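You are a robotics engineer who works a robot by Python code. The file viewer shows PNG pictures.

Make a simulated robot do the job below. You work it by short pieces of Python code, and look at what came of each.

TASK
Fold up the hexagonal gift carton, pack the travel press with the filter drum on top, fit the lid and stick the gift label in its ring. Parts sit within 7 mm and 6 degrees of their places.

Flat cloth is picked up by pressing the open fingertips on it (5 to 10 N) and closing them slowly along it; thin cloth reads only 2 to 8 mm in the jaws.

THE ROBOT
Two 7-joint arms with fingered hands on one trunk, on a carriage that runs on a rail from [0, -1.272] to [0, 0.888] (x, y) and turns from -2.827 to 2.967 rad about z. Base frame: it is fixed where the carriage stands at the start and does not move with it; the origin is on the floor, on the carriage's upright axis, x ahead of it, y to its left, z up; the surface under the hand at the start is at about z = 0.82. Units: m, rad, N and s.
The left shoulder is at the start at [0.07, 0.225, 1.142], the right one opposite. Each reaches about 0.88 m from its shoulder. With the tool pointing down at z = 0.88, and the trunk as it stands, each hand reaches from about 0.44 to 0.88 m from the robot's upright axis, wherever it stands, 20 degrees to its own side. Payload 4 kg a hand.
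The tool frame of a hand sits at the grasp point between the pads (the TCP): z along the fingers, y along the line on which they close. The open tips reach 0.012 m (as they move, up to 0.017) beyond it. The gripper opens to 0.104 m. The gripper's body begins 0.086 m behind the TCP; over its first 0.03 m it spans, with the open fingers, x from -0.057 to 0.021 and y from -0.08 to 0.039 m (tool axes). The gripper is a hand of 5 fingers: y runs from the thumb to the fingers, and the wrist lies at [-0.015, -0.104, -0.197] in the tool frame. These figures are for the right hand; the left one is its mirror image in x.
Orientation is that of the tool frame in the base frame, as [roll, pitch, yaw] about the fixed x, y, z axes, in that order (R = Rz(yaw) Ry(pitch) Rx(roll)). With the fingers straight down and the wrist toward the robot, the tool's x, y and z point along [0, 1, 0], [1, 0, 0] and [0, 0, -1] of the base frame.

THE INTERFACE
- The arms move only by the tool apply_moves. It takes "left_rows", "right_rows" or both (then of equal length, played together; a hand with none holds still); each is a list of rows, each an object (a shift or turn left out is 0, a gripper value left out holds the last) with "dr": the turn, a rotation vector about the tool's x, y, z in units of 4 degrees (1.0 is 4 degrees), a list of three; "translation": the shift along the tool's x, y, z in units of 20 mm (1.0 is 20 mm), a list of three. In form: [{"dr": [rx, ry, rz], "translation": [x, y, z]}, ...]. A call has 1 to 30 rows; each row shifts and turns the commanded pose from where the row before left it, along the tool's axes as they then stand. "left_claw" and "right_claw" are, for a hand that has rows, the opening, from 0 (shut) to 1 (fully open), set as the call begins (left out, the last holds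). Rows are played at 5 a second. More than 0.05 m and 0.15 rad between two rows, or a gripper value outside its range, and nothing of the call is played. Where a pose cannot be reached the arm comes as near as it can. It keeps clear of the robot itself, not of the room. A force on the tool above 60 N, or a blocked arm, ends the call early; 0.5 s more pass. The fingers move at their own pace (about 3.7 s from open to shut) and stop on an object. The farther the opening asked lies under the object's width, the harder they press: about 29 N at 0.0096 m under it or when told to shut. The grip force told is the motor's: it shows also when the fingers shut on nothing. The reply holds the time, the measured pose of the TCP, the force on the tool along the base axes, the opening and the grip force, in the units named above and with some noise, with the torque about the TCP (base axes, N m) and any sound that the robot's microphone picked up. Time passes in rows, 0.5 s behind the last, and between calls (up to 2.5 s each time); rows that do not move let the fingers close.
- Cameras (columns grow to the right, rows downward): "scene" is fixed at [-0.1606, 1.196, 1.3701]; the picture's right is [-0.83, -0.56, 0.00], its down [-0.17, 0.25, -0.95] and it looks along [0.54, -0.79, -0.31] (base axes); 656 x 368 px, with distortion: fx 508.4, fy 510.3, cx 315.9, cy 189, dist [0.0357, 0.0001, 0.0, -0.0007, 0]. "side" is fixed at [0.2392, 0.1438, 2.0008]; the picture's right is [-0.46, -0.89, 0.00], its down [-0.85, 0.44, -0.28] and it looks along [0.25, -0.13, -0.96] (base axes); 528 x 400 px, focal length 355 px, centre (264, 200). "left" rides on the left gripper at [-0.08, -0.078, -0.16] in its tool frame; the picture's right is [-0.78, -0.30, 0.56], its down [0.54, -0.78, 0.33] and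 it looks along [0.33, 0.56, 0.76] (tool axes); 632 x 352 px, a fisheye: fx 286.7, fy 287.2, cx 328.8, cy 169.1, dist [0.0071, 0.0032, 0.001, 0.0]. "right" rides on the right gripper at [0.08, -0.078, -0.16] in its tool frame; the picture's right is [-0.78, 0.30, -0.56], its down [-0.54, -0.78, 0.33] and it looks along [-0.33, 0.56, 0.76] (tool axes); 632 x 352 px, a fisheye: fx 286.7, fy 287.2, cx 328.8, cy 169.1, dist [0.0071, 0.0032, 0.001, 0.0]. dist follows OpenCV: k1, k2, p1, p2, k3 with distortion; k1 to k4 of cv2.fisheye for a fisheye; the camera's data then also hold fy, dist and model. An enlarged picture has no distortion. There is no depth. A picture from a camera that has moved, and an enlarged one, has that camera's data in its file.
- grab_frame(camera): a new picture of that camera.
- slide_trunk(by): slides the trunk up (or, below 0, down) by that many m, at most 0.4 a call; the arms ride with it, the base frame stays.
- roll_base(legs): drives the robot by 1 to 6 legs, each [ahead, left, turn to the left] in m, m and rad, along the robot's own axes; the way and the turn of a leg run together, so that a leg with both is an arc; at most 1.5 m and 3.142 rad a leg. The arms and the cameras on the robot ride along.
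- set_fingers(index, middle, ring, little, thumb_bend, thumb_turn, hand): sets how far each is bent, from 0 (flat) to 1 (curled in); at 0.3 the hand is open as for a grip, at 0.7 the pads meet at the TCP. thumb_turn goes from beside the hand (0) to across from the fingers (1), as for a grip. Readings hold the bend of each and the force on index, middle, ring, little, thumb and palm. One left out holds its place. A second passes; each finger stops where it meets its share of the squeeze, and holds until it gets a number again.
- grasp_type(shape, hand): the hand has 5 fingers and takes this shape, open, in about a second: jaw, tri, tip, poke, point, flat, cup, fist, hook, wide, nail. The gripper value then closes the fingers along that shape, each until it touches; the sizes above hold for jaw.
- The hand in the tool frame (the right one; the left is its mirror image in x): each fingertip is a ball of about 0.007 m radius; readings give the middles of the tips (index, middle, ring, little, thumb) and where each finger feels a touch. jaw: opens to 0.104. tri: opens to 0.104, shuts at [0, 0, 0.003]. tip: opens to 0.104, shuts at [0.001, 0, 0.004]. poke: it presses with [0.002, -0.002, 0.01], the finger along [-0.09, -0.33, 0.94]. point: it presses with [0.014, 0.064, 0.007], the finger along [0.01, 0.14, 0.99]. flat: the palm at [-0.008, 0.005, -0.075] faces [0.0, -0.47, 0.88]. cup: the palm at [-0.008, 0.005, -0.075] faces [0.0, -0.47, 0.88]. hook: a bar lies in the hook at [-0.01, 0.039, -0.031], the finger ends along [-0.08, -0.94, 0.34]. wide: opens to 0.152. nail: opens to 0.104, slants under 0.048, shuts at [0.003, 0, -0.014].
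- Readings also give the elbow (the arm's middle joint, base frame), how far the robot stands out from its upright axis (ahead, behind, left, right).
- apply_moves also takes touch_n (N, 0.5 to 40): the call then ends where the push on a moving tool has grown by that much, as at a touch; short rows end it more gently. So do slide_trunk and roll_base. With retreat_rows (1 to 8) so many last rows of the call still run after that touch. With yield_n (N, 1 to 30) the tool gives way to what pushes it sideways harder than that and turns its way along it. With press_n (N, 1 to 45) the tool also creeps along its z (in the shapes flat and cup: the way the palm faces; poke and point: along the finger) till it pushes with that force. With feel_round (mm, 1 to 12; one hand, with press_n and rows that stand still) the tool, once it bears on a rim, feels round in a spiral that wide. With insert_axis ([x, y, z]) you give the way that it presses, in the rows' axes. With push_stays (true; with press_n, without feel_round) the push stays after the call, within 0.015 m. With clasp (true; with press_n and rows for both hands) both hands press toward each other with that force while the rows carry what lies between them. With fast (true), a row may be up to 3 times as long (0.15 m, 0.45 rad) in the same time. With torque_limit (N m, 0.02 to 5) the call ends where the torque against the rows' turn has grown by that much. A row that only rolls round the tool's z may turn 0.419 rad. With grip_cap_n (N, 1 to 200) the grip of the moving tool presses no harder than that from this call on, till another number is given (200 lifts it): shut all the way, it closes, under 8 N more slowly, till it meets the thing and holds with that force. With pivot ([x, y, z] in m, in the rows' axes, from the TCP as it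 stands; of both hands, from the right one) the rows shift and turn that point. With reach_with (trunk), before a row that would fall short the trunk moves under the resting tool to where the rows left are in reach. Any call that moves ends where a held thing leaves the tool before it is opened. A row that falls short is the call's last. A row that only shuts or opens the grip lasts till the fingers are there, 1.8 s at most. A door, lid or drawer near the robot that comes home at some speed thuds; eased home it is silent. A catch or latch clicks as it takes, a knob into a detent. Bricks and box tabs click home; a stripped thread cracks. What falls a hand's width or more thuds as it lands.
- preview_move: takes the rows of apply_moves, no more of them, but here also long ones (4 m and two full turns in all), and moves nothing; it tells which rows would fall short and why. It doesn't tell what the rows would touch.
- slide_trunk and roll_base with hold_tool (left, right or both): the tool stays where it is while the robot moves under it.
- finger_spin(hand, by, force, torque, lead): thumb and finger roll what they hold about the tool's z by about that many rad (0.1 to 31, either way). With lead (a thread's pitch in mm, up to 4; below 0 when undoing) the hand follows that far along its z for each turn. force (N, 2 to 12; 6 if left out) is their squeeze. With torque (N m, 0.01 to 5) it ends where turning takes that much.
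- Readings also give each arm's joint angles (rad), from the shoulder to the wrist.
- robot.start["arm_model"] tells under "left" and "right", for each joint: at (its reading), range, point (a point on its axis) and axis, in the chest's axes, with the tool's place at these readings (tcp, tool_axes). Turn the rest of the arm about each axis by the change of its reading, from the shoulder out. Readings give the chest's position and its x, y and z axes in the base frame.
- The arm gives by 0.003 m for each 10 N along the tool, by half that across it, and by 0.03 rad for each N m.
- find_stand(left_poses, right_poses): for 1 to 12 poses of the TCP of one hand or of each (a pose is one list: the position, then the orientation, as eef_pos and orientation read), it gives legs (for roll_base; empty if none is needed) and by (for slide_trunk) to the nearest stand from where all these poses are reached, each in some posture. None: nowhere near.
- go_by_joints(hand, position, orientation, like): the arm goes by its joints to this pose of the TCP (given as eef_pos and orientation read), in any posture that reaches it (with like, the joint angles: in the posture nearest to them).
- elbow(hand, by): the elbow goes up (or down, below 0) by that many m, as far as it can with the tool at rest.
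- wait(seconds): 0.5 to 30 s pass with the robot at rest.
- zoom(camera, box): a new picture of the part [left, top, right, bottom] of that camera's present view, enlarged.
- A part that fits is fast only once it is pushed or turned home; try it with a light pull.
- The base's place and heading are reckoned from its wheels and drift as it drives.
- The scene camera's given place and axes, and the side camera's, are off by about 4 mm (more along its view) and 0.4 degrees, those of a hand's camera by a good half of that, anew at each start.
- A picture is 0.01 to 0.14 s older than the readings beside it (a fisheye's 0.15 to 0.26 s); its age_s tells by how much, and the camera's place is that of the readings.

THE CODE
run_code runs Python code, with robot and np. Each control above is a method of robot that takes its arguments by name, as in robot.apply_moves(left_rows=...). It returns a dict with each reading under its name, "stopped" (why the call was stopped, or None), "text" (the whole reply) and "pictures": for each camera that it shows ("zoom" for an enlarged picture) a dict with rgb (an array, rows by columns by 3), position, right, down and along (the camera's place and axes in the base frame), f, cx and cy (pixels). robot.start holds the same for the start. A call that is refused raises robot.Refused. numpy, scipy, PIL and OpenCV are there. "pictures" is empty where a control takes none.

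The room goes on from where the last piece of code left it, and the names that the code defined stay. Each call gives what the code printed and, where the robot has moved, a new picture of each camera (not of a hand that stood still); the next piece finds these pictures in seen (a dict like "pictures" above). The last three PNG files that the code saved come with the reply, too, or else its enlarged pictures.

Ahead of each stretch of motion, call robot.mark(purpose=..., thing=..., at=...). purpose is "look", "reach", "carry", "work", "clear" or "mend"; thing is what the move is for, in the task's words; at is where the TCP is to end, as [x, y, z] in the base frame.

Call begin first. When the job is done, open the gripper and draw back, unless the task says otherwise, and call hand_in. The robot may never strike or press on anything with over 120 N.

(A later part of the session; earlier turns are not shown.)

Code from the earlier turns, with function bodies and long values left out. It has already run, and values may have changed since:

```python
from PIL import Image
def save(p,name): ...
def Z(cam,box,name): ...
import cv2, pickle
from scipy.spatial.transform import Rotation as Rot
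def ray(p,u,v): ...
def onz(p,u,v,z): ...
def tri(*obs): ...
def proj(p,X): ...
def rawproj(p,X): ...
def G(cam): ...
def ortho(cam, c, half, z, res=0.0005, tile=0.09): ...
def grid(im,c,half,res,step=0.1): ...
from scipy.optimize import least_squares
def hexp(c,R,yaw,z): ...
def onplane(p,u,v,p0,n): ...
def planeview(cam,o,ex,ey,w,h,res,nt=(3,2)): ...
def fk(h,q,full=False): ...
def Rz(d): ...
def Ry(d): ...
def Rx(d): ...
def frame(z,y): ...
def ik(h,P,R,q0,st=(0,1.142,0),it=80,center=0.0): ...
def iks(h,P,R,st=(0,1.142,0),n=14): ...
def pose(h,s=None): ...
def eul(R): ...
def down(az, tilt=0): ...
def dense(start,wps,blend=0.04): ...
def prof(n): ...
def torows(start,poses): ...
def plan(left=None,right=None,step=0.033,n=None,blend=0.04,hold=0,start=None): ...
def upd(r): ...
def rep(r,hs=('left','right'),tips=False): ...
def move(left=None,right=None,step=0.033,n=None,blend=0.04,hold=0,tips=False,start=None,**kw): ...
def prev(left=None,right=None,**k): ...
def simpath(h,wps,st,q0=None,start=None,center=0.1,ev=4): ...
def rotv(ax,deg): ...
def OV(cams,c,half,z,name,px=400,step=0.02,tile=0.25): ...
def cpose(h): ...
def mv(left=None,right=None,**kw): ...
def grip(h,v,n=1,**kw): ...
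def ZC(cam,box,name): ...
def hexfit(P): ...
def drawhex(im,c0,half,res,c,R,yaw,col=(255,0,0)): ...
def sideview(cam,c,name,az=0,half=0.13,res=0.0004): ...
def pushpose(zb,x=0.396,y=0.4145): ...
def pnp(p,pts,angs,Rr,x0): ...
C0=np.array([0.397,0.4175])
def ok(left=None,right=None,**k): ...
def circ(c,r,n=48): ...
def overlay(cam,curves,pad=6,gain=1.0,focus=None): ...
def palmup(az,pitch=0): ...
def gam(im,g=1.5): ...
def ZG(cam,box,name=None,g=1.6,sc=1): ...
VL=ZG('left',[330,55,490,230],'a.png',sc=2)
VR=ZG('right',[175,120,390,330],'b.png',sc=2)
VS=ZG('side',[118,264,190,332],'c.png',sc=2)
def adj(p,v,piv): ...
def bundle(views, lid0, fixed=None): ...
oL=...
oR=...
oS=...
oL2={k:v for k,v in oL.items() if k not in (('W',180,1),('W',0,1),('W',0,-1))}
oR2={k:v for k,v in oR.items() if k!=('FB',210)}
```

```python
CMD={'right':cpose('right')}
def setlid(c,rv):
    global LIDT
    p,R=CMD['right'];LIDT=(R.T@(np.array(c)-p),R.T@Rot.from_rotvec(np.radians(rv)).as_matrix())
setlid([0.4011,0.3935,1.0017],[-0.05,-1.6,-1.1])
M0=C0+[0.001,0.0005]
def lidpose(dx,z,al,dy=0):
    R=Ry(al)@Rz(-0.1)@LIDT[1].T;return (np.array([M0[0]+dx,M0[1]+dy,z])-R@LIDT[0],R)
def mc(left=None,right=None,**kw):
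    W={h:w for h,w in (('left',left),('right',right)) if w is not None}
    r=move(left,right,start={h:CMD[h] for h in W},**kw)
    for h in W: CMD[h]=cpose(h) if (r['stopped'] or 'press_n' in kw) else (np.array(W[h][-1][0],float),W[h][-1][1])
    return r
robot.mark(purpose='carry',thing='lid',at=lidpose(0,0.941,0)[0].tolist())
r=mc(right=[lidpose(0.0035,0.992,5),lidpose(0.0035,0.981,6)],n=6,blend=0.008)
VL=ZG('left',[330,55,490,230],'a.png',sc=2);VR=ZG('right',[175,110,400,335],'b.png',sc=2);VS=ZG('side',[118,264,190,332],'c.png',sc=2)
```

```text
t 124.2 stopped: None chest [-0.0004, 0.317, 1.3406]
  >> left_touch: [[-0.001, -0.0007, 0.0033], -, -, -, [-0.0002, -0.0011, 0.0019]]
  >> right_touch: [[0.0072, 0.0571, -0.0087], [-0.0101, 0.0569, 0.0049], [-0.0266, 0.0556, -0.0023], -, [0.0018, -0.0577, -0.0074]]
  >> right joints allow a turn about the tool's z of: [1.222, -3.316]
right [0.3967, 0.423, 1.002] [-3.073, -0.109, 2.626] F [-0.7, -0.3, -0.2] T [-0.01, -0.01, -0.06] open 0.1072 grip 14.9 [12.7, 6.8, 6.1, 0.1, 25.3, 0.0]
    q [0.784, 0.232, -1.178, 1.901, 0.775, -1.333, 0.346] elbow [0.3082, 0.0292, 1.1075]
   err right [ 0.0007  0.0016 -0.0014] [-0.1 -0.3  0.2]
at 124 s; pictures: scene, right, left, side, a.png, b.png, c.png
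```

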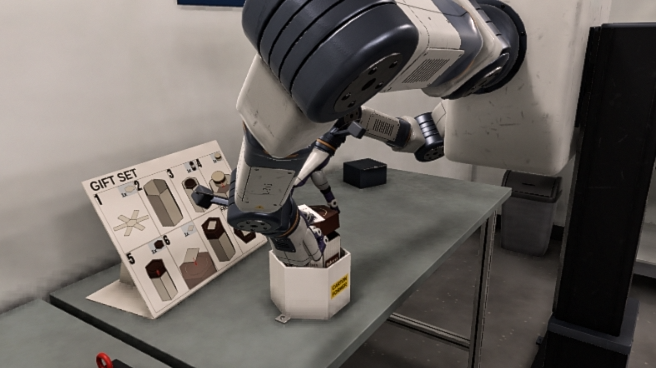

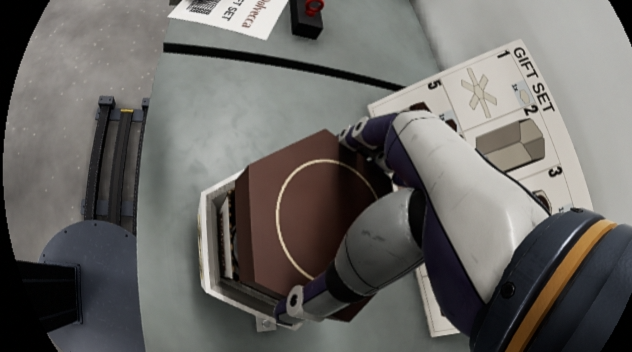

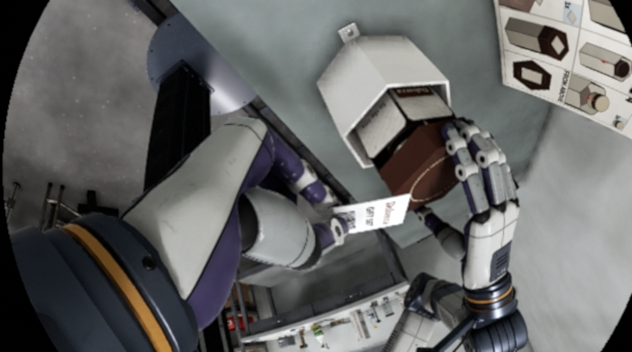

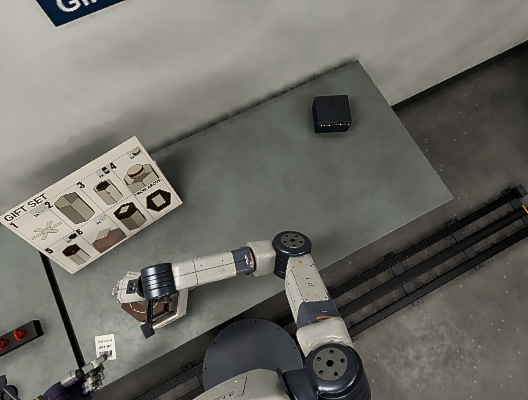

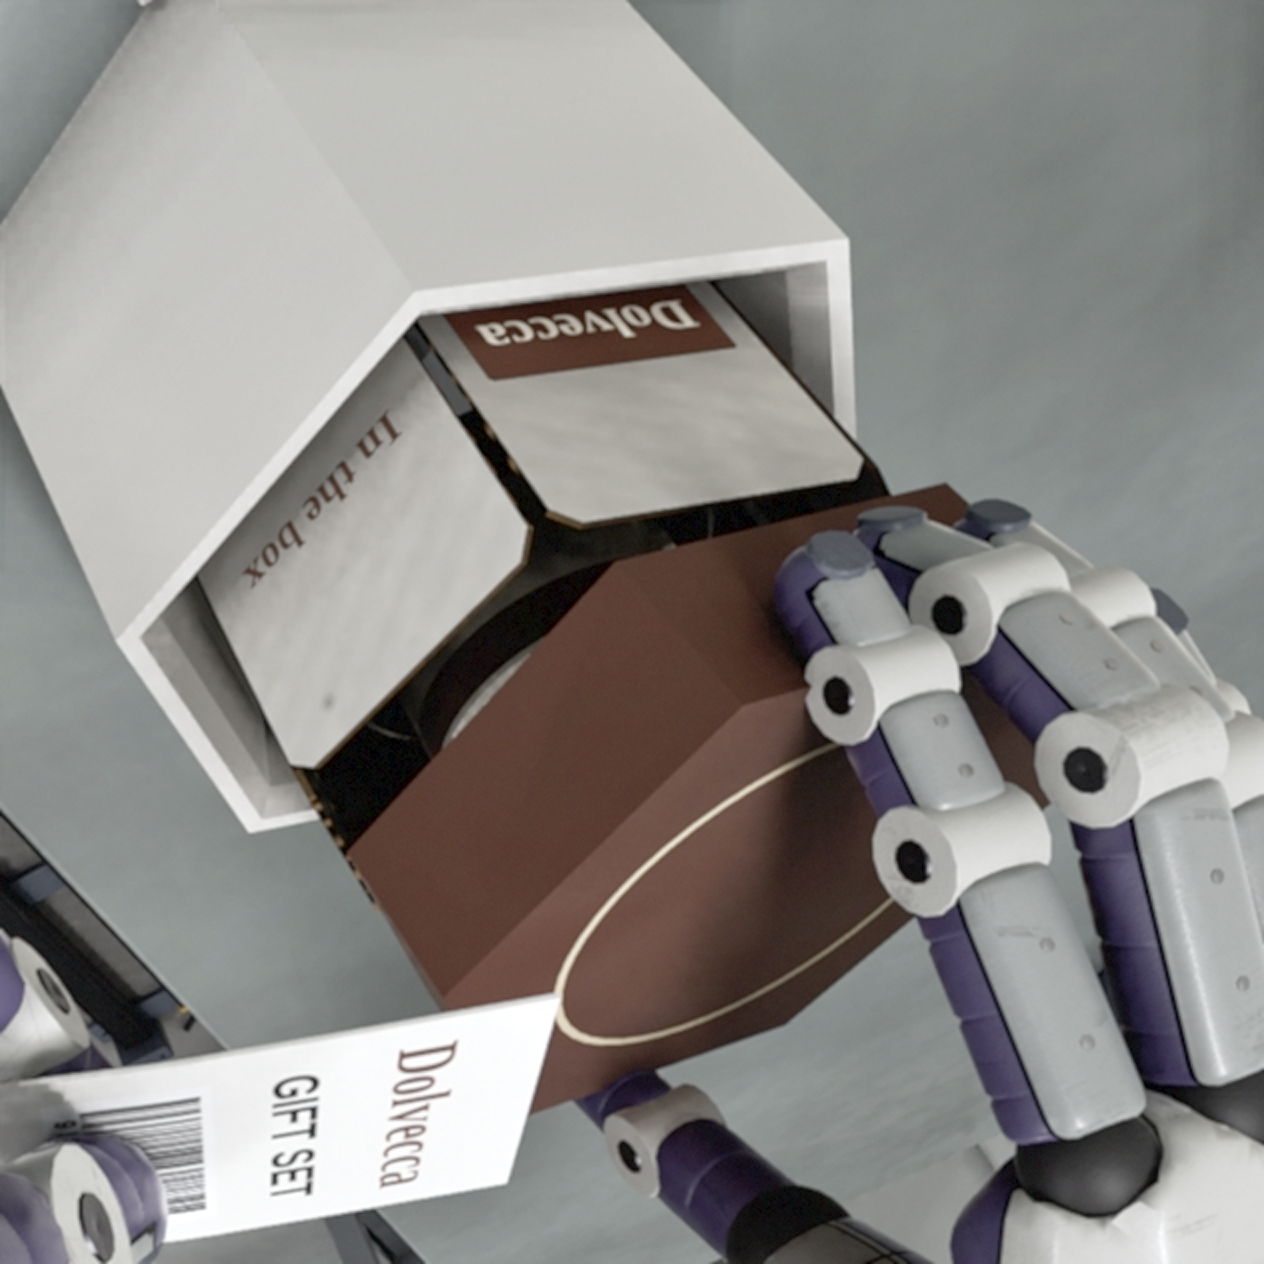

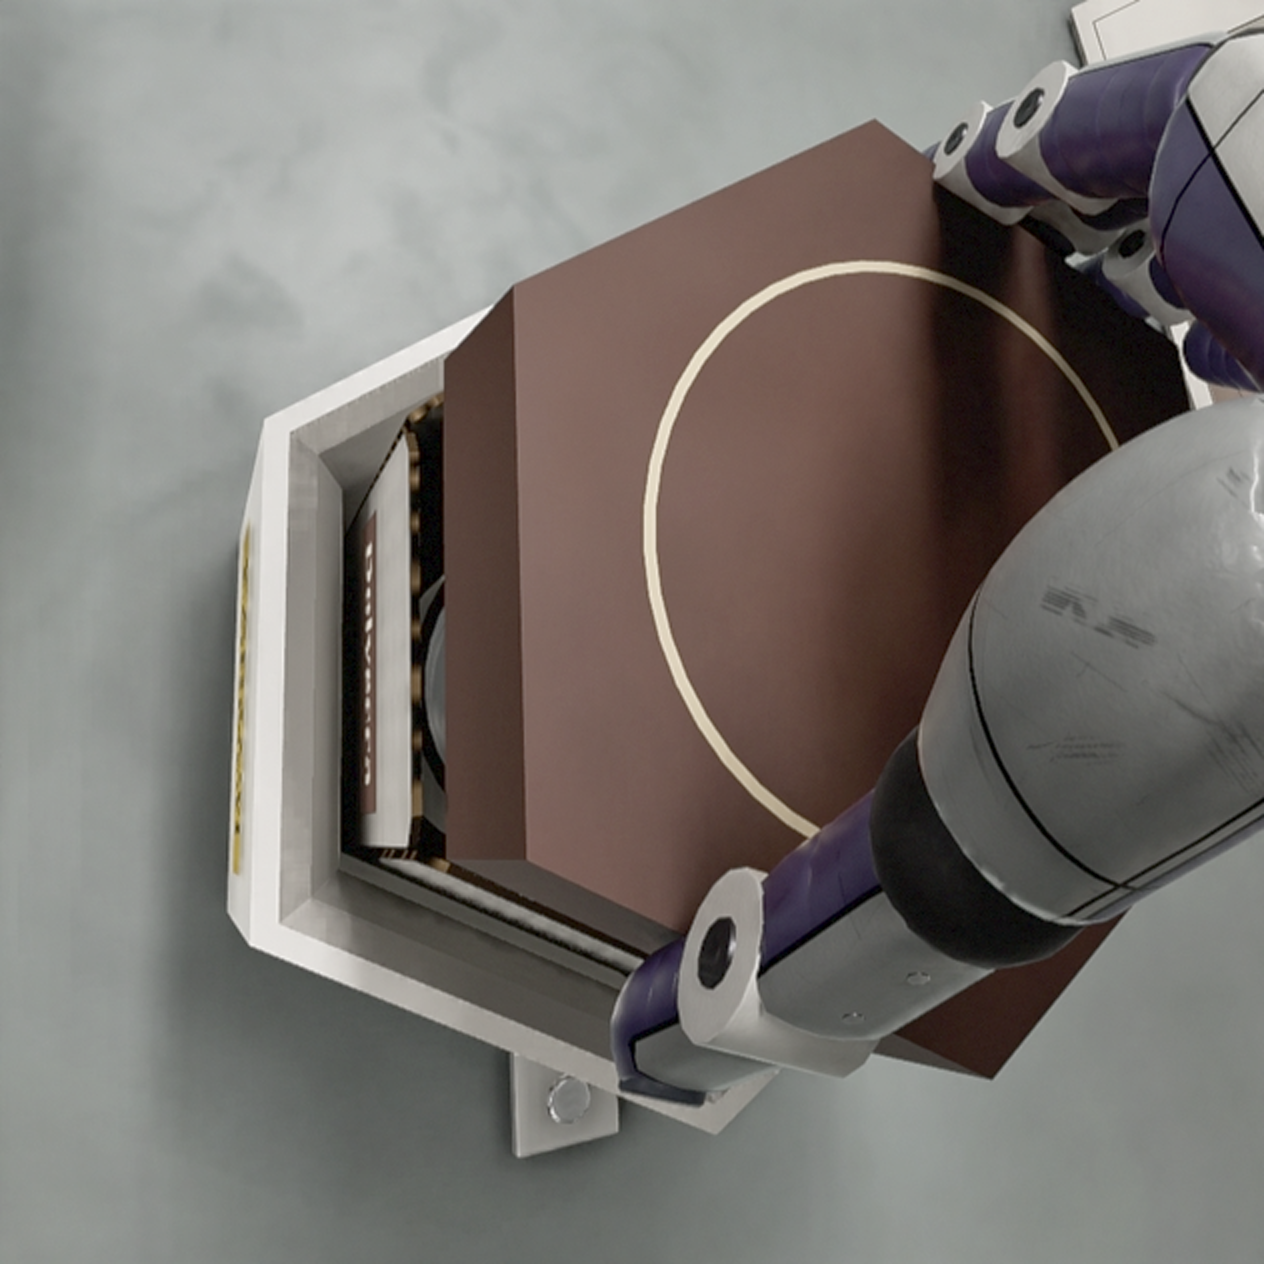

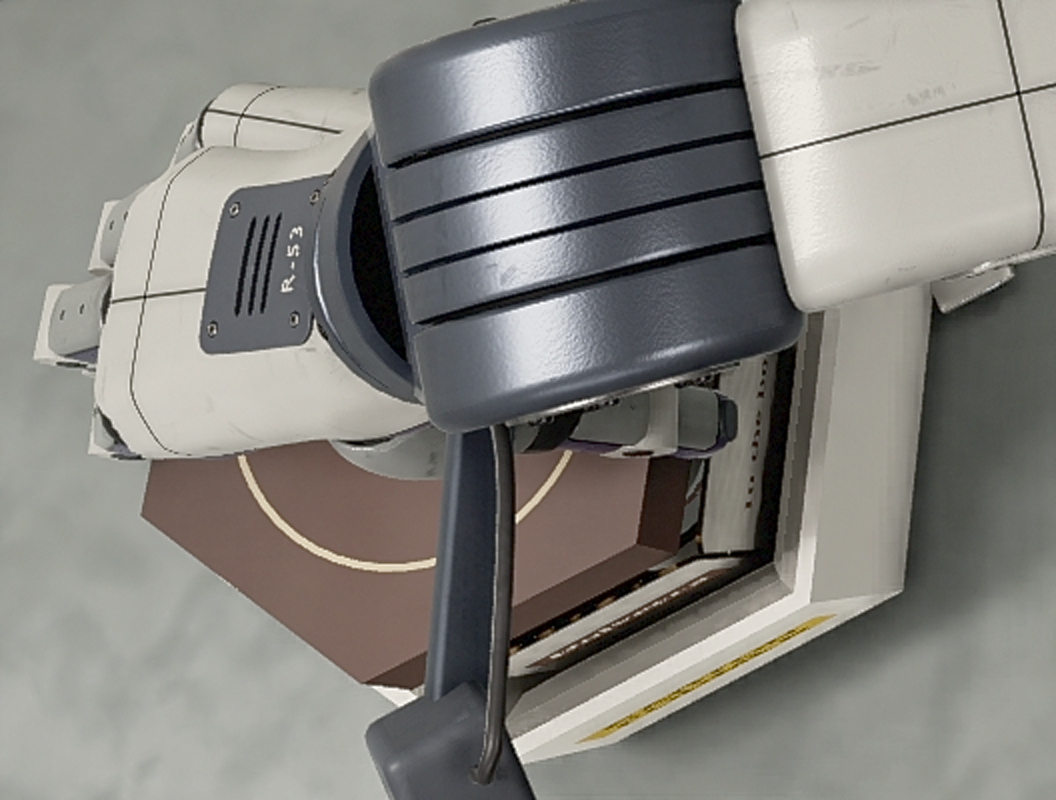

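```python
oL={('F',30):(849,238),('F',90):(413,292),('F',150):(116,641),('F',210):(250,833),('LB',30):(948,483),('LB',90):(617,561),('LB',150):(348,851),('LT',90):(746,705),('LT',150):(443,1001),('LT',270):(786,1024),
('W',60,1):(584,522),('W',60,-1):(855,481),('W',120,-1):(522,562),('W',120,1):(315,768)}
oR={('F',150):(264,418),('F',210):(250,946),('F',270):(717,1135),('FB',210):(228,911),('LT',90):(874,118),('LT',150):(513,286),('LT',210):(526,859),('LT',270):(993,1079),('LB',150):(444,359),('LB',210):(446,859),
('W',180,-1):(414,445),('W',180,1):(418,822)}
oS={('F',210):(809,601),('FB',210):(903,590),('LT',90):(141,517),('LT',150):(363,685),('LT',210):(638,545),('LB',210):(681,551)}
x=bundle([(VL,oL,0.004,0.008),(VR,oR,0.004,0.008),(VS,oS,0.0003,0.0003)],[0.40,0.418,0.981])
x=bundle([(VL,oL,0.004,0.008),(VR,oR,0.004,0.008)],[0.40,0.418,0.981])
x=bundle([(VL,oL,0.004,0.008),(VS,oS,0.0003,0.0003)],[0.40,0.418,0.981])
print(M0+[0.0035,0])
```

```text
lid bottom centre [0.4013 0.4183 0.9825] +- [0.0002 0.0003 0.0009] rot [ 0.3   5.27 -0.53] R,H [0.0659 0.0319] former [0.0835 0.9294] ztop [0.9699 0.026 ]
radial [0.0547 0.0554 0.0549 0.0537 0.0547 0.0547] shift [-0.0007 -0.0007] rms 0.92 max 5.4
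[[ 0.0031  0.0023  0.0002 -0.0043 -0.0006  0.0007]
 [ 0.0048 -0.003  -0.0026  0.0013 -0.0059 -0.0034]
 [ 0.0001 -0.      0.     -0.      0.     -0.    ]]
lid bottom centre [0.4015 0.4184 0.9832] +- [0.0002 0.0003 0.0009] rot [ 0.26  5.51 -0.65] R,H [0.066 0.032] former [0.0839 0.93  ] ztop [0.9706 0.0261]
radial [0.0547 0.0557 0.0549 0.0536 0.0547 0.0547] shift [-0.0005 -0.0006] rms 0.89 max 5.7
[[ 0.0043  0.0033  0.0015 -0.0042  0.0028 -0.0012]
 [ 0.0054 -0.0026 -0.001  -0.0001 -0.0027 -0.0048]]
lid bottom centre [0.4012 0.4179 0.9826] +- [0.0002 0.0004 0.0008] rot [ 0.26  5.2  -0.46] R,H [0.066  0.0321] former [0.0834 0.9298] ztop [0.9702 0.0258]
radial [0.0547 0.0554 0.055  0.0547 0.0547 0.0547] shift [-0.0008 -0.0006] rms 0.72 max 2.9
[[ 0.0025  0.0021  0.0001 -0.0051 -0.0019  0.0019]
 [ 0.     -0.0001 -0.     -0.0001  0.     -0.    ]]
[0.4015 0.418 ]
at 124 s; pictures: none, as the robot has not moved
```

```python
setlid([0.4013,0.4182,0.983],[0.2,5.5,-0.45])
robot.mark(purpose='work',thing='lid',at=lidpose(0,0.941,0)[0].tolist())
W=[lidpose(0.0035,0.9733,6),lidpose(-0.003,0.9733,6),lidpose(-0.003,0.9655,0),lidpose(-0.0005,0.957,0)]
r=mc(right=W,n=20,blend=0.001,touch_n=3,tips=True)
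p,R=CMD['right'];print('lid cmd',p+R@LIDT[0],Rot.from_matrix(R@LIDT[1]).as_rotvec(degrees=True))
VL=ZG('left',[330,55,490,230],'a.png');VR=ZG('right',[175,110,400,335],'b.png');VS=ZG('side',[118,264,190,332],'c.png')
```

```text
t 128.4 stopped: None chest [-0.0004, 0.3172, 1.3406]
  >> left_touch: [[-0.0016, -0.0007, 0.0026], -, -, -, [-0.0004, -0.0004, 0.0019]]
  >> right_touch: [[0.0074, 0.0572, -0.009], [-0.0103, 0.0564, 0.003], [-0.0264, 0.0565, -0.0026], -, [0.001, -0.0581, -0.0079]]
  >> right joints allow a turn about the tool's z of: [1.222, -3.491]
right [0.3891, 0.4219, 0.9779] [-3.114, -0.032, 2.634] F [-0.1, 0.2, 0.7] T [0.01, 0.02, 0.01] open 0.1075 grip 14.9 [14.2, 6.9, 5.8, 0.1, 26.5, 0.0]
    q [0.73, 0.255, -1.236, 1.929, 0.634, -1.272, 0.349] elbow [0.2947, 0.0199, 1.1007]
     wide [0.28, 0.29, 0.29, 0.34, 0.35, 0.96] [[0.007, 0.063, 0.0012], [-0.011, 0.0614, 0.0031], [-0.0265, 0.0615, -0.0001], [-0.0433, 0.0547, -0.0186], [0.0006, -0.0643, -0.0007]]
   err right [-0.0011  0.0006  0.0011] [-0.   0.2  0.2]
lid cmd [0.3975 0.418  0.957 ] [ 0.   0.  -0.1]
at 128 s; pictures: scene, right, side, a.png, b.png, c.png
```

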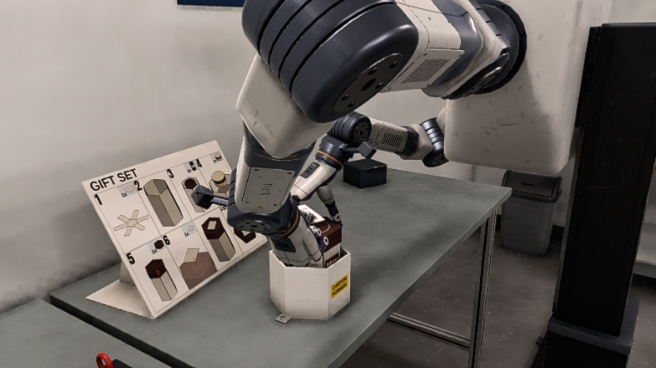

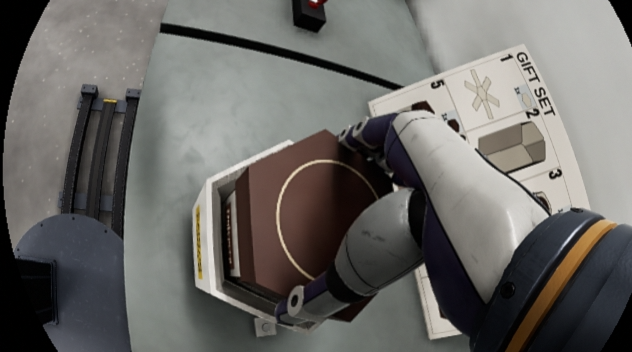

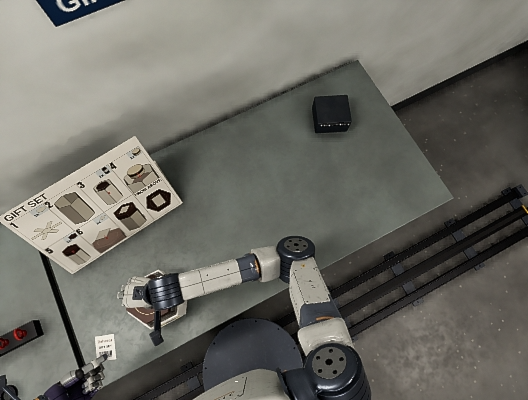

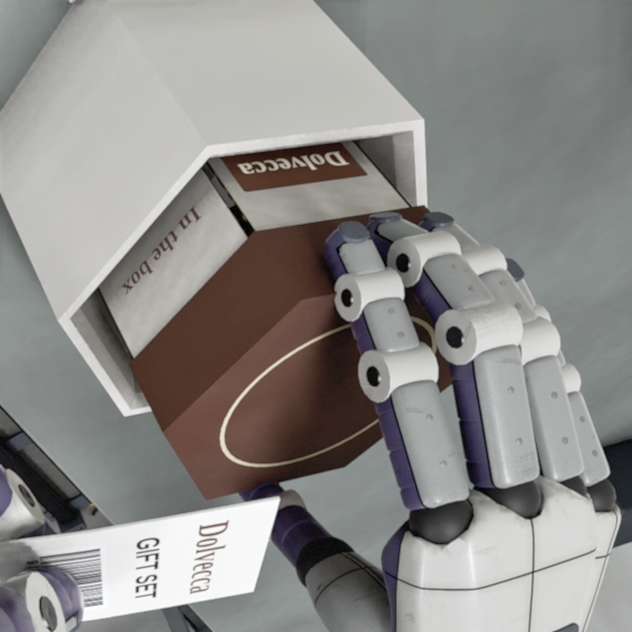

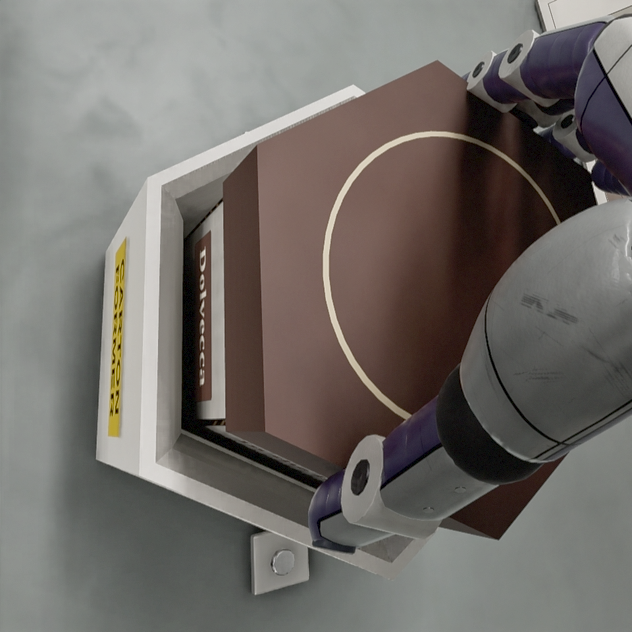

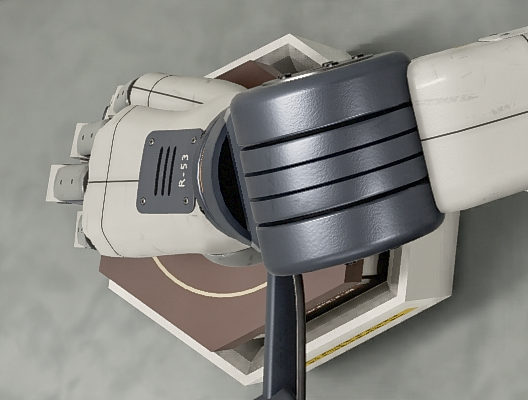

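```python
r=mc(right=[lidpose(-0.0005,0.934,0)],n=10,touch_n=14,tips=True)
p,R=CMD['right'];print('lid cmd',p+R@LIDT[0],Rot.from_matrix(R@LIDT[1]).as_rotvec(degrees=True))
p,R=pose('right');print('lid meas',p+R@LIDT[0])
VL=ZG('left',[330,55,490,230],'a.png',sc=2);VR=ZG('right',[175,110,400,335],'b.png',sc=2)
```

```text
t 131.2 stopped: stopped in row 10 (right hand): the force on the tool changed by as much as was asked; the commanded pose now lies on the row's line, as far along as the tool got chest [-0.0009, 0.3165, 1.3407]
  >> left_touch: [[-0.0013, -0.0012, 0.0027], -, -, -, [-0.0013, -0.0011, 0.0022]]
  >> right_touch: [[0.0077, 0.0562, -0.0089], [-0.0106, 0.0566, 0.0029], [-0.0267, 0.057, -0.002], -, [0.0019, -0.0589, -0.0079]]
  >> right joints allow a turn about the tool's z of: [1.396, -3.316]
  >> stopped in row 10 (right hand): the force on the tool changed by as much as was asked; the commanded pose now lies on the row's line, as far along as the tool got
right [0.3905, 0.4218, 0.9634] [-3.121, -0.032, 2.633] F [-0.5, 0.0, 2.6] T [-0.13, 0.04, -0.05] open 0.108 grip 14.8 [14.9, 7.0, 5.5, 0.0, 28.0, 0.1]
    q [0.707, 0.26, -1.248, 1.904, 0.609, -1.23, 0.335] elbow [0.2886, 0.0182, 1.0912]
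     wide [0.28, 0.29, 0.29, 0.35, 0.35, 0.96] [[0.007, 0.063, 0.0012], [-0.01, 0.0615, 0.0027], [-0.0265, 0.0615, -0.0001], [-0.0433, 0.0547, -0.0186], [0.0006, -0.0643, -0.0007]]
   err right [0.0003 0.0005 0.0096] [0.3 0.  0.1]
lid cmd [0.3976 0.4183 0.9414] [0.3478 0.0482 0.0041]
lid meas [0.3978 0.4187 0.9435]
at 131 s; pictures: scene, right, side, a.png, b.png
```

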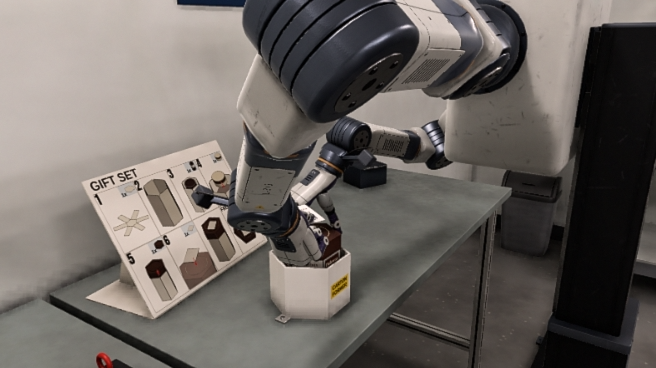

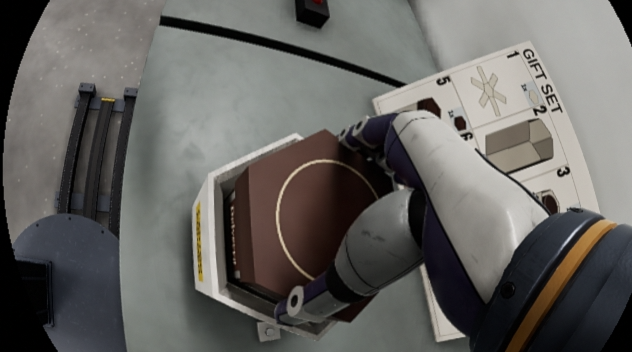

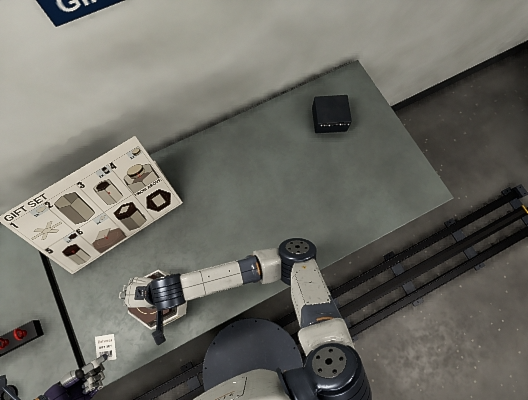

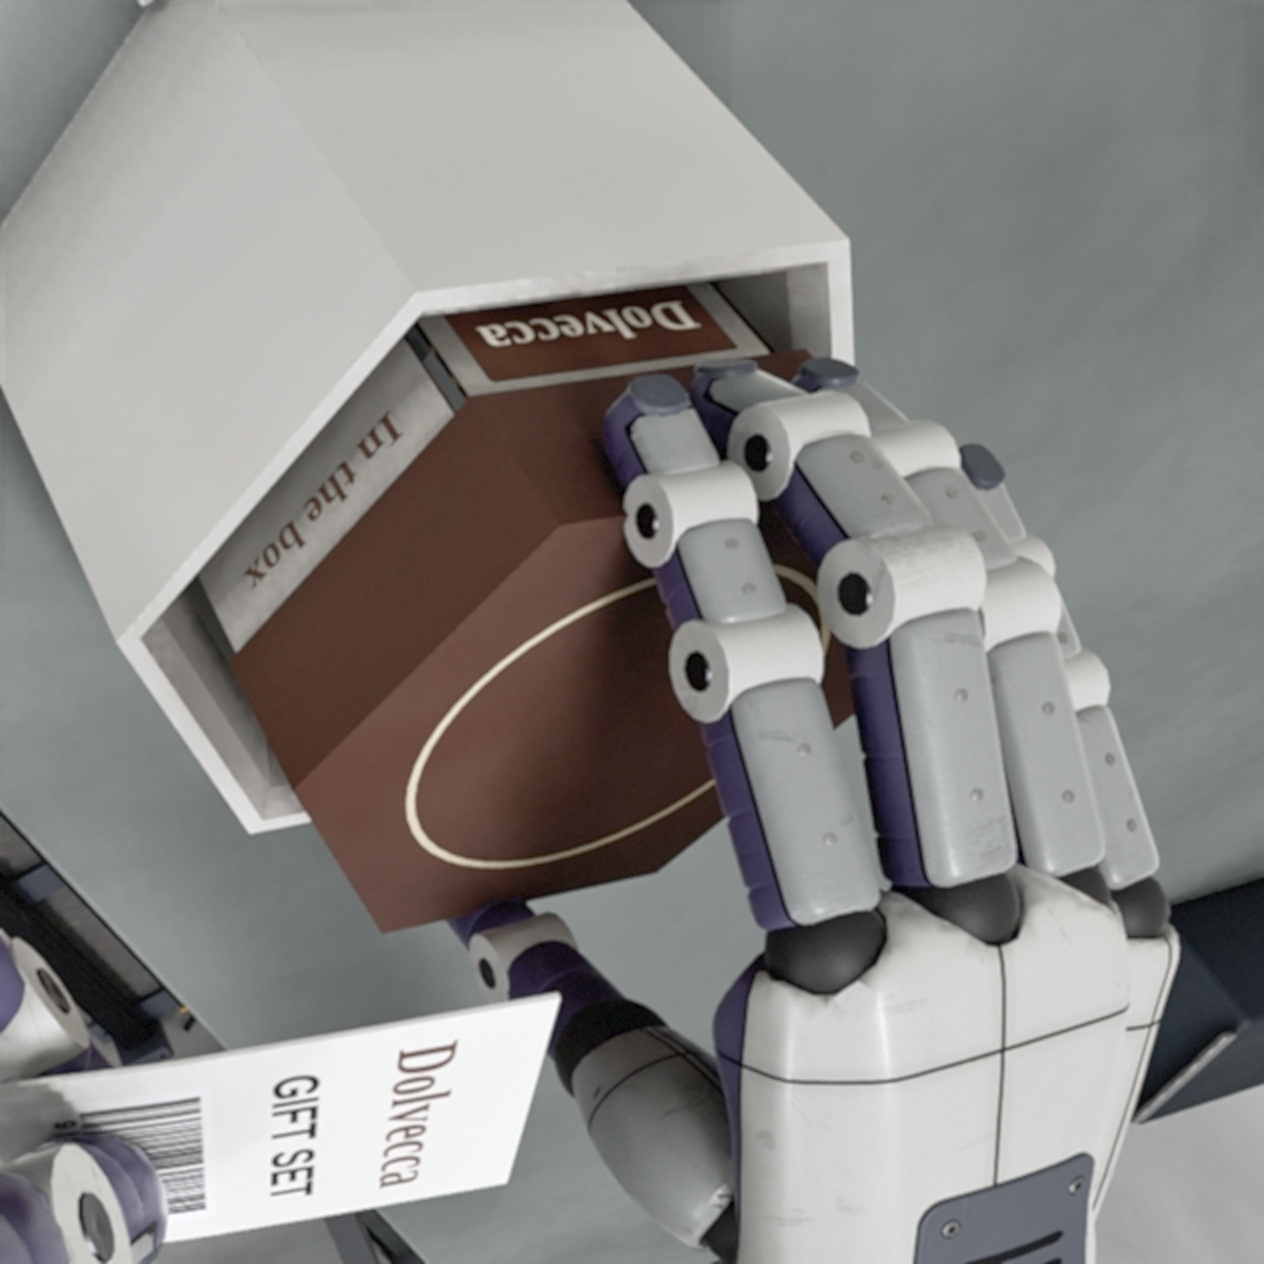

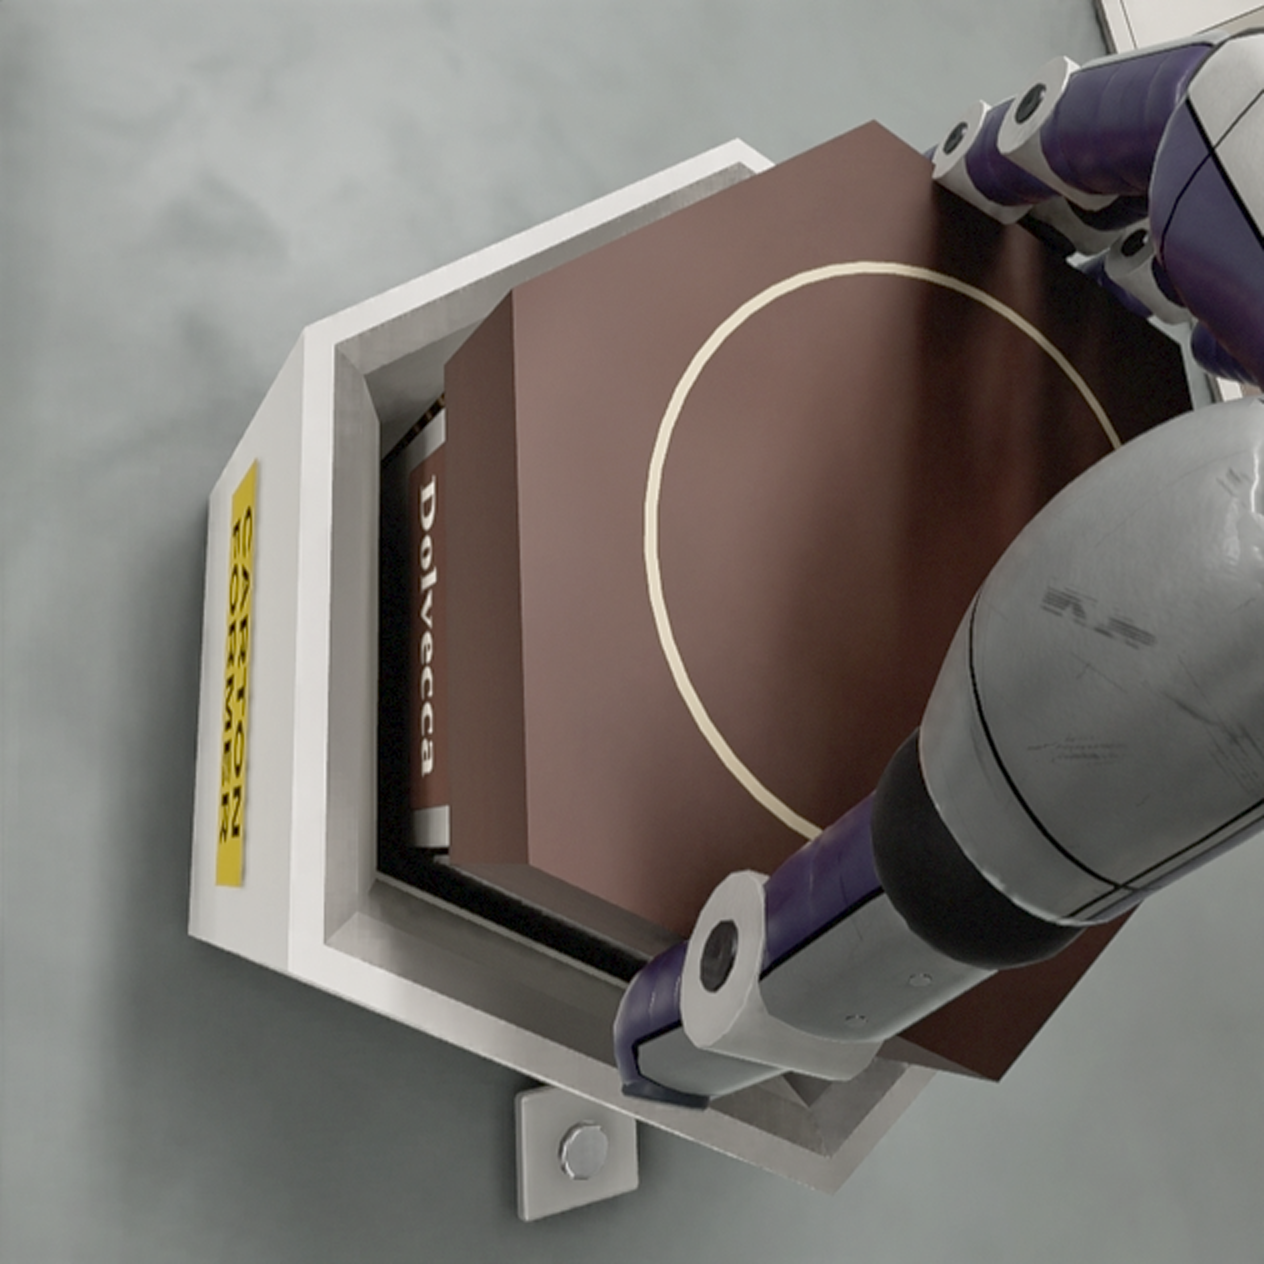

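```python
oL={('F',30):(850,239),('F',90):(413,293),('F',150):(116,641),('F',210):(250,834),('LB',30):(807,350),('LB',90):(469,395),('LB',150):(229,659),('LT',90):(560,526),('LT',150):(295,788),('LT',210):(383,934),('LT',270):(657,870)}
oR={('F',90):(738,137),('F',150):(305,328),('F',210):(288,972),('F',270):(835,1193),('FB',210):(189,934),('LT',90):(874,119),('LT',150):(511,292),('LT',210):(529,863),('LT',270):(999,1081),('LB',150):(444,366),('LB',210):(450,863)}
x=bundle([(VL,oL,0.004,0.008),(VR,oR,0.004,0.008)],[0.40,0.418,0.941])
print(r['text'])
VL2=ZG('left',[300,170,420,260],'a.png');VS2=ZG('side',[80,325,130,375],'b.png');VC2=ZG('scene',[285,190,345,235],'c.png')
```

```text
lid bottom centre [0.3984 0.4185 0.9404] +- [0.0002 0.0002 0.001 ] rot [ 0.08 -0.28 -0.05] R,H [0.0658 0.0321] former [0.0839 0.9301] ztop [0.9705 0.026 ]
radial [0.0547 0.0547 0.0547 0.0547 0.0547 0.0547] shift [-0.  0.] rms 0.68 max 1.8
[[ 0.0058  0.004   0.002  -0.0023  0.0049 -0.0017]
 [ 0.0061 -0.0009 -0.0025  0.002  -0.001  -0.0057]]
time_s: 131.2
left_eef_pos: [0.3011, 0.547, 1.0596]
left_orientation: [-1.574, 0.004, -2.949]
left_contact_force: [1.0, 0.7, 0.3]
left_torque: [0.02, 0.0, 0.0]
left_opening: 0.0004
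left_finger_force: 15.6
left_shape: tip
left_bend: [0.71, 1.0, 1.0, 1.0, 0.69, 1.0]
left_finger forces: [13.4, 0.1, 0.0, 0.0, 13.8, 0.0]
left_fingertips: [[-0.0018, 0.0028, 0.0031], [0.0086, -0.0024, -0.0588], [0.0247, -0.0032, -0.0651], [0.0367, -0.0064, -0.0711], [0.0005, -0.0061, 0.0019]]
left_touch: [[-0.0013, -0.0012, 0.0027], -, -, -, [-0.0013, -0.0011, 0.0022]]
left_joint angles: [0.831, 1.745, -1.614, 2.262, 2.477, -0.545, 1.339]
left_elbow: [0.0451, 0.8786, 1.3664]
right_eef_pos: [0.3905, 0.4218, 0.9634]
right_orientation: [-3.121, -0.032, 2.633]
right_contact_force: [-0.5, 0.0, 2.6]
right_torque: [-0.13, 0.04, -0.05]
right_opening: 0.108
right_finger_force: 14.8
right_shape: wide
right_bend: [0.28, 0.29, 0.29, 0.35, 0.35, 0.96]
right_finger forces: [14.9, 7.0, 5.5, 0.0, 28.0, 0.1]
right_fingertips: [[0.007, 0.063, 0.0012], [-0.01, 0.0615, 0.0027], [-0.0265, 0.0615, -0.0001], [-0.0433, 0.0547, -0.0186], [0.0006, -0.0643, -0.0007]]
right_touch: [[0.0077, 0.0562, -0.0089], [-0.0106, 0.0566, 0.0029], [-0.0267, 0.057, -0.002], -, [0.0019, -0.0589, -0.0079]]
right_joint angles: [0.707, 0.26, -1.248, 1.904, 0.609, -1.23, 0.335]
right_elbow: [0.2886, 0.0182, 1.0912]
right joints allow a turn about the tool's z of: [1.396, -3.316]
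trunk travel left (down, up): [-0.836, 0.104]
robot x, y, heading: [-0.0022, 0.3194, -0.01]
stands out: [0.464, 0.228, 0.792, 1.811]
chest position: [-0.0009, 0.3165, 1.3407]
chest axes: [[0.9999, -0.0108, 0.0005], [0.0108, 0.9999, 0.0002], [-0.0005, -0.0002, 1.0]]
stopped in row 10 (right hand): the force on the tool changed by as much as was asked; the commanded pose now lies on the row's line, as far along as the tool got
at 131 s; pictures: a.png, b.png, c.png
```

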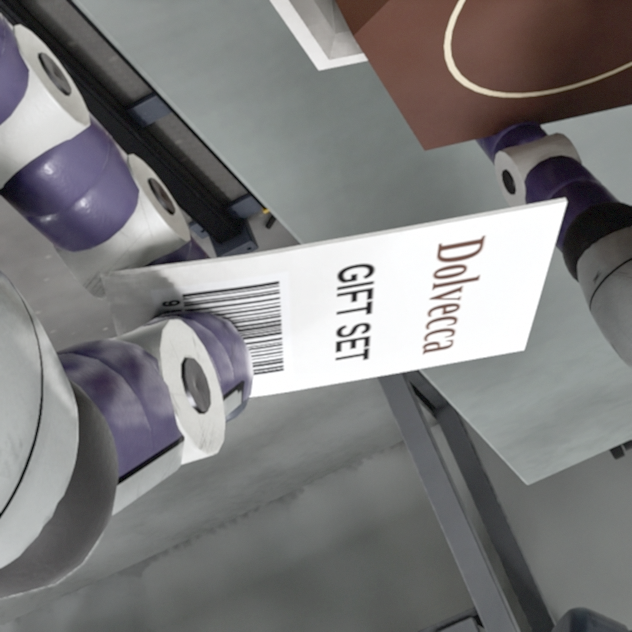

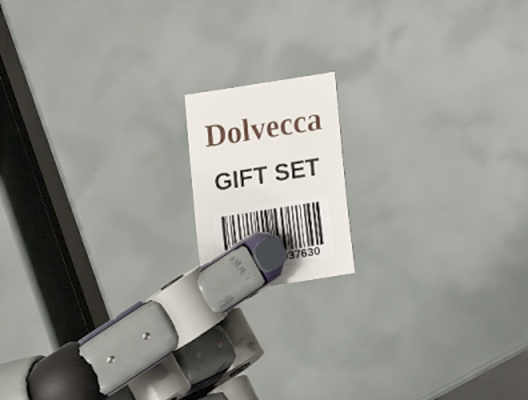

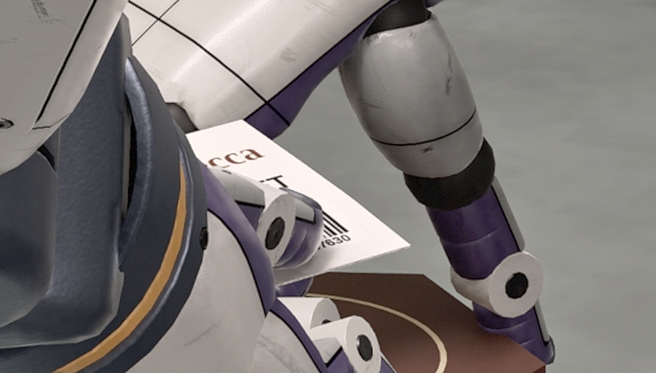

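```python
B0=ZG('left',[370,75,440,130],None)
robot.mark(purpose='work',thing='lid',at=lidpose(-0.0005,0.945,0)[0].tolist())
r=mc(right=[lidpose(-0.0005,0.9452,0)],n=2,hold=3)
B1=ZG('left',[370,75,440,130],None)
Image.fromarray(gam(np.hstack([B0['rgb'],B1['rgb']]))).save('a.png')
```

```text
t 132.3 stopped: None chest [-0.0004, 0.3167, 1.3408]
  >> left_mean force: [0.07, -0.07, -0.21]
  >> left_touch: [[-0.0007, -0.0006, 0.0024], -, -, -, [-0.0012, -0.0013, 0.0022]]
  >> right_mean force: [0.03, 0.04, -0.45]
  >> right_touch: [[0.0074, 0.0561, -0.0097], [-0.01, 0.0569, 0.0037], [-0.0282, 0.0564, -0.0016], -, [0.0007, -0.0592, -0.007]]
  >> right joints allow a turn about the tool's z of: [1.222, -3.316]
right [0.3911, 0.4208, 0.965] [-3.107, -0.027, 2.631] F [-0.9, -0.2, -0.6] T [0.03, -0.02, -0.01] open 0.1079 grip 15.0 [14.4, 7.2, 5.6, 0.0, 26.7, 0.1]
    q [0.716, 0.255, -1.246, 1.904, 0.614, -1.251, 0.337] elbow [0.2899, 0.0209, 1.0899]
   err right [ 0.0009 -0.0005 -0.    ] [-0.5  0.2  0. ]
at 132 s; pictures: scene, side, a.png
```

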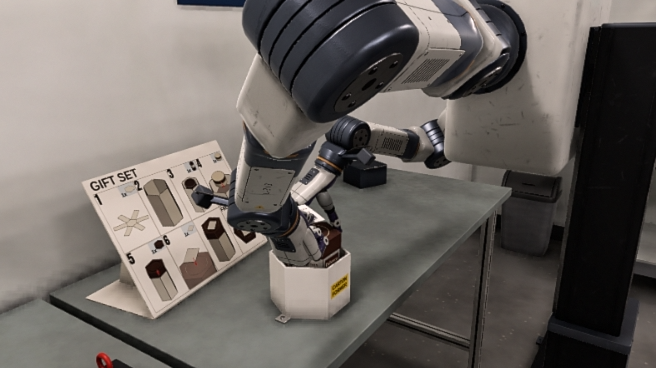

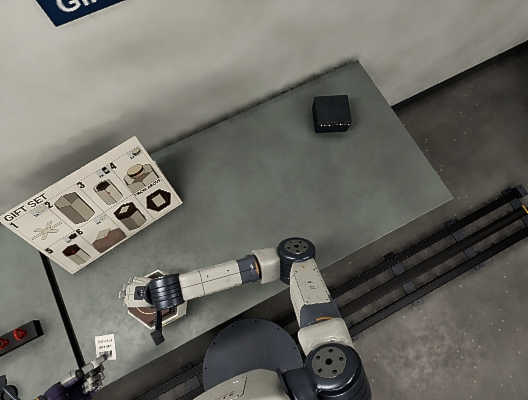

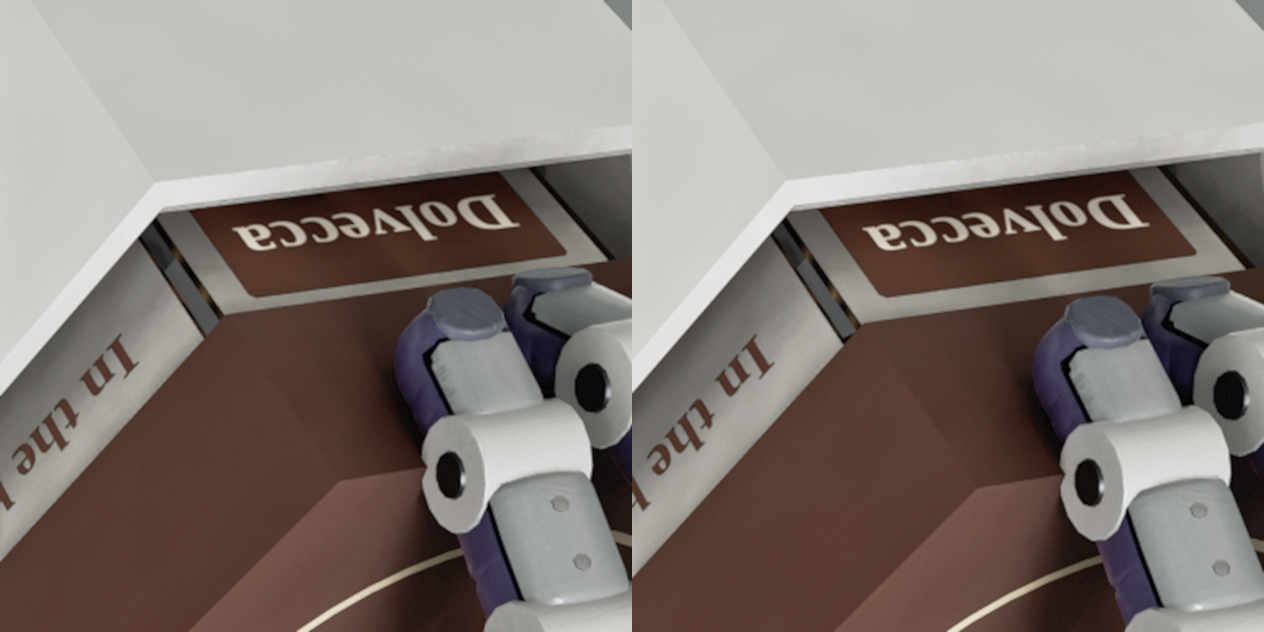

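```python
robot.mark(purpose='work',thing='lid',at=lidpose(-0.0005,0.941,0)[0].tolist())
r=mc(right=[lidpose(-0.0005,0.9405,0)],n=2,hold=5,press_n=22,tips=True)
B2=ZG('left',[370,75,440,130],None)
Image.fromarray(gam(np.hstack([B0['rgb'],B2['rgb']]))).save('a.png')
VLa=adj(VL2,x[20:26],0)
Lb=[tri((VLa,567,199),(VS2,185,95)),tri((VLa,525,350),(VS2,335,71),(VC2,244,119)),tri((VS2,355,273),(VC2,411,245))]
print(Lb)
print(tri((VLa,102,274),(VS2,207,295)))
print(cpose('left')[0],CMD['right'][0])
```

```text
t 134.1 stopped: None chest [-0.0038, 0.3153, 1.3406]
  >> left_mean force: [-0.19, 0.0, 0.0]
  >> left_touch: [[-0.001, -0.0014, 0.0027], -, -, -, [-0.0007, -0.001, 0.0023]]
  >> right_mean force: [-2.75, -6.84, 22.27]
  >> right_touch: [[0.0068, 0.058, -0.0109], [-0.0113, 0.0583, 0.003], [-0.028, 0.0582, -0.0038], [-0.0415, 0.0543, -0.0132], [0.0019, -0.0564, -0.0095]]
  >> right joints allow a turn about the tool's z of: [1.222, -3.316]
right [0.3902, 0.4212, 0.9609] [-3.124, -0.025, 2.635] F [-2.9, -6.4, 21.1] T [-0.04, 0.04, 0.17] open 0.1091 grip 15.0 [13.0, 6.1, 3.2, 0.7, 29.5, 0.1]
    q [0.703, 0.26, -1.25, 1.899, 0.602, -1.225, 0.328] elbow [0.2847, 0.021, 1.0915]
     wide [0.26, 0.28, 0.28, 0.33, 0.37, 0.97] [[0.0064, 0.0651, -0.0015], [-0.0107, 0.0626, 0.0029], [-0.0272, 0.0632, -0.0004], [-0.0431, 0.055, -0.0178], [0.0007, -0.0629, 0.0006]]
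   err right [-0.     -0.0001  0.0006] [ 0.3 -0.4  0.2]
[(array([0.3612, 0.5467, 1.0684]), [0.0001, 0.0001]), (array([0.3463, 0.5033, 1.069 ]), [0.0005, 0.0001, 0.0005]), (array([0.2906, 0.5229, 1.0582]), [0.0005, 0.0005])]
(array([0.3053, 0.5651, 1.0577]), [0.0, 0.0])
[0.3028 0.547  1.0589] [0.3916 0.4214 0.9496]
at 134 s; pictures: scene, right, left, side, a.png
```

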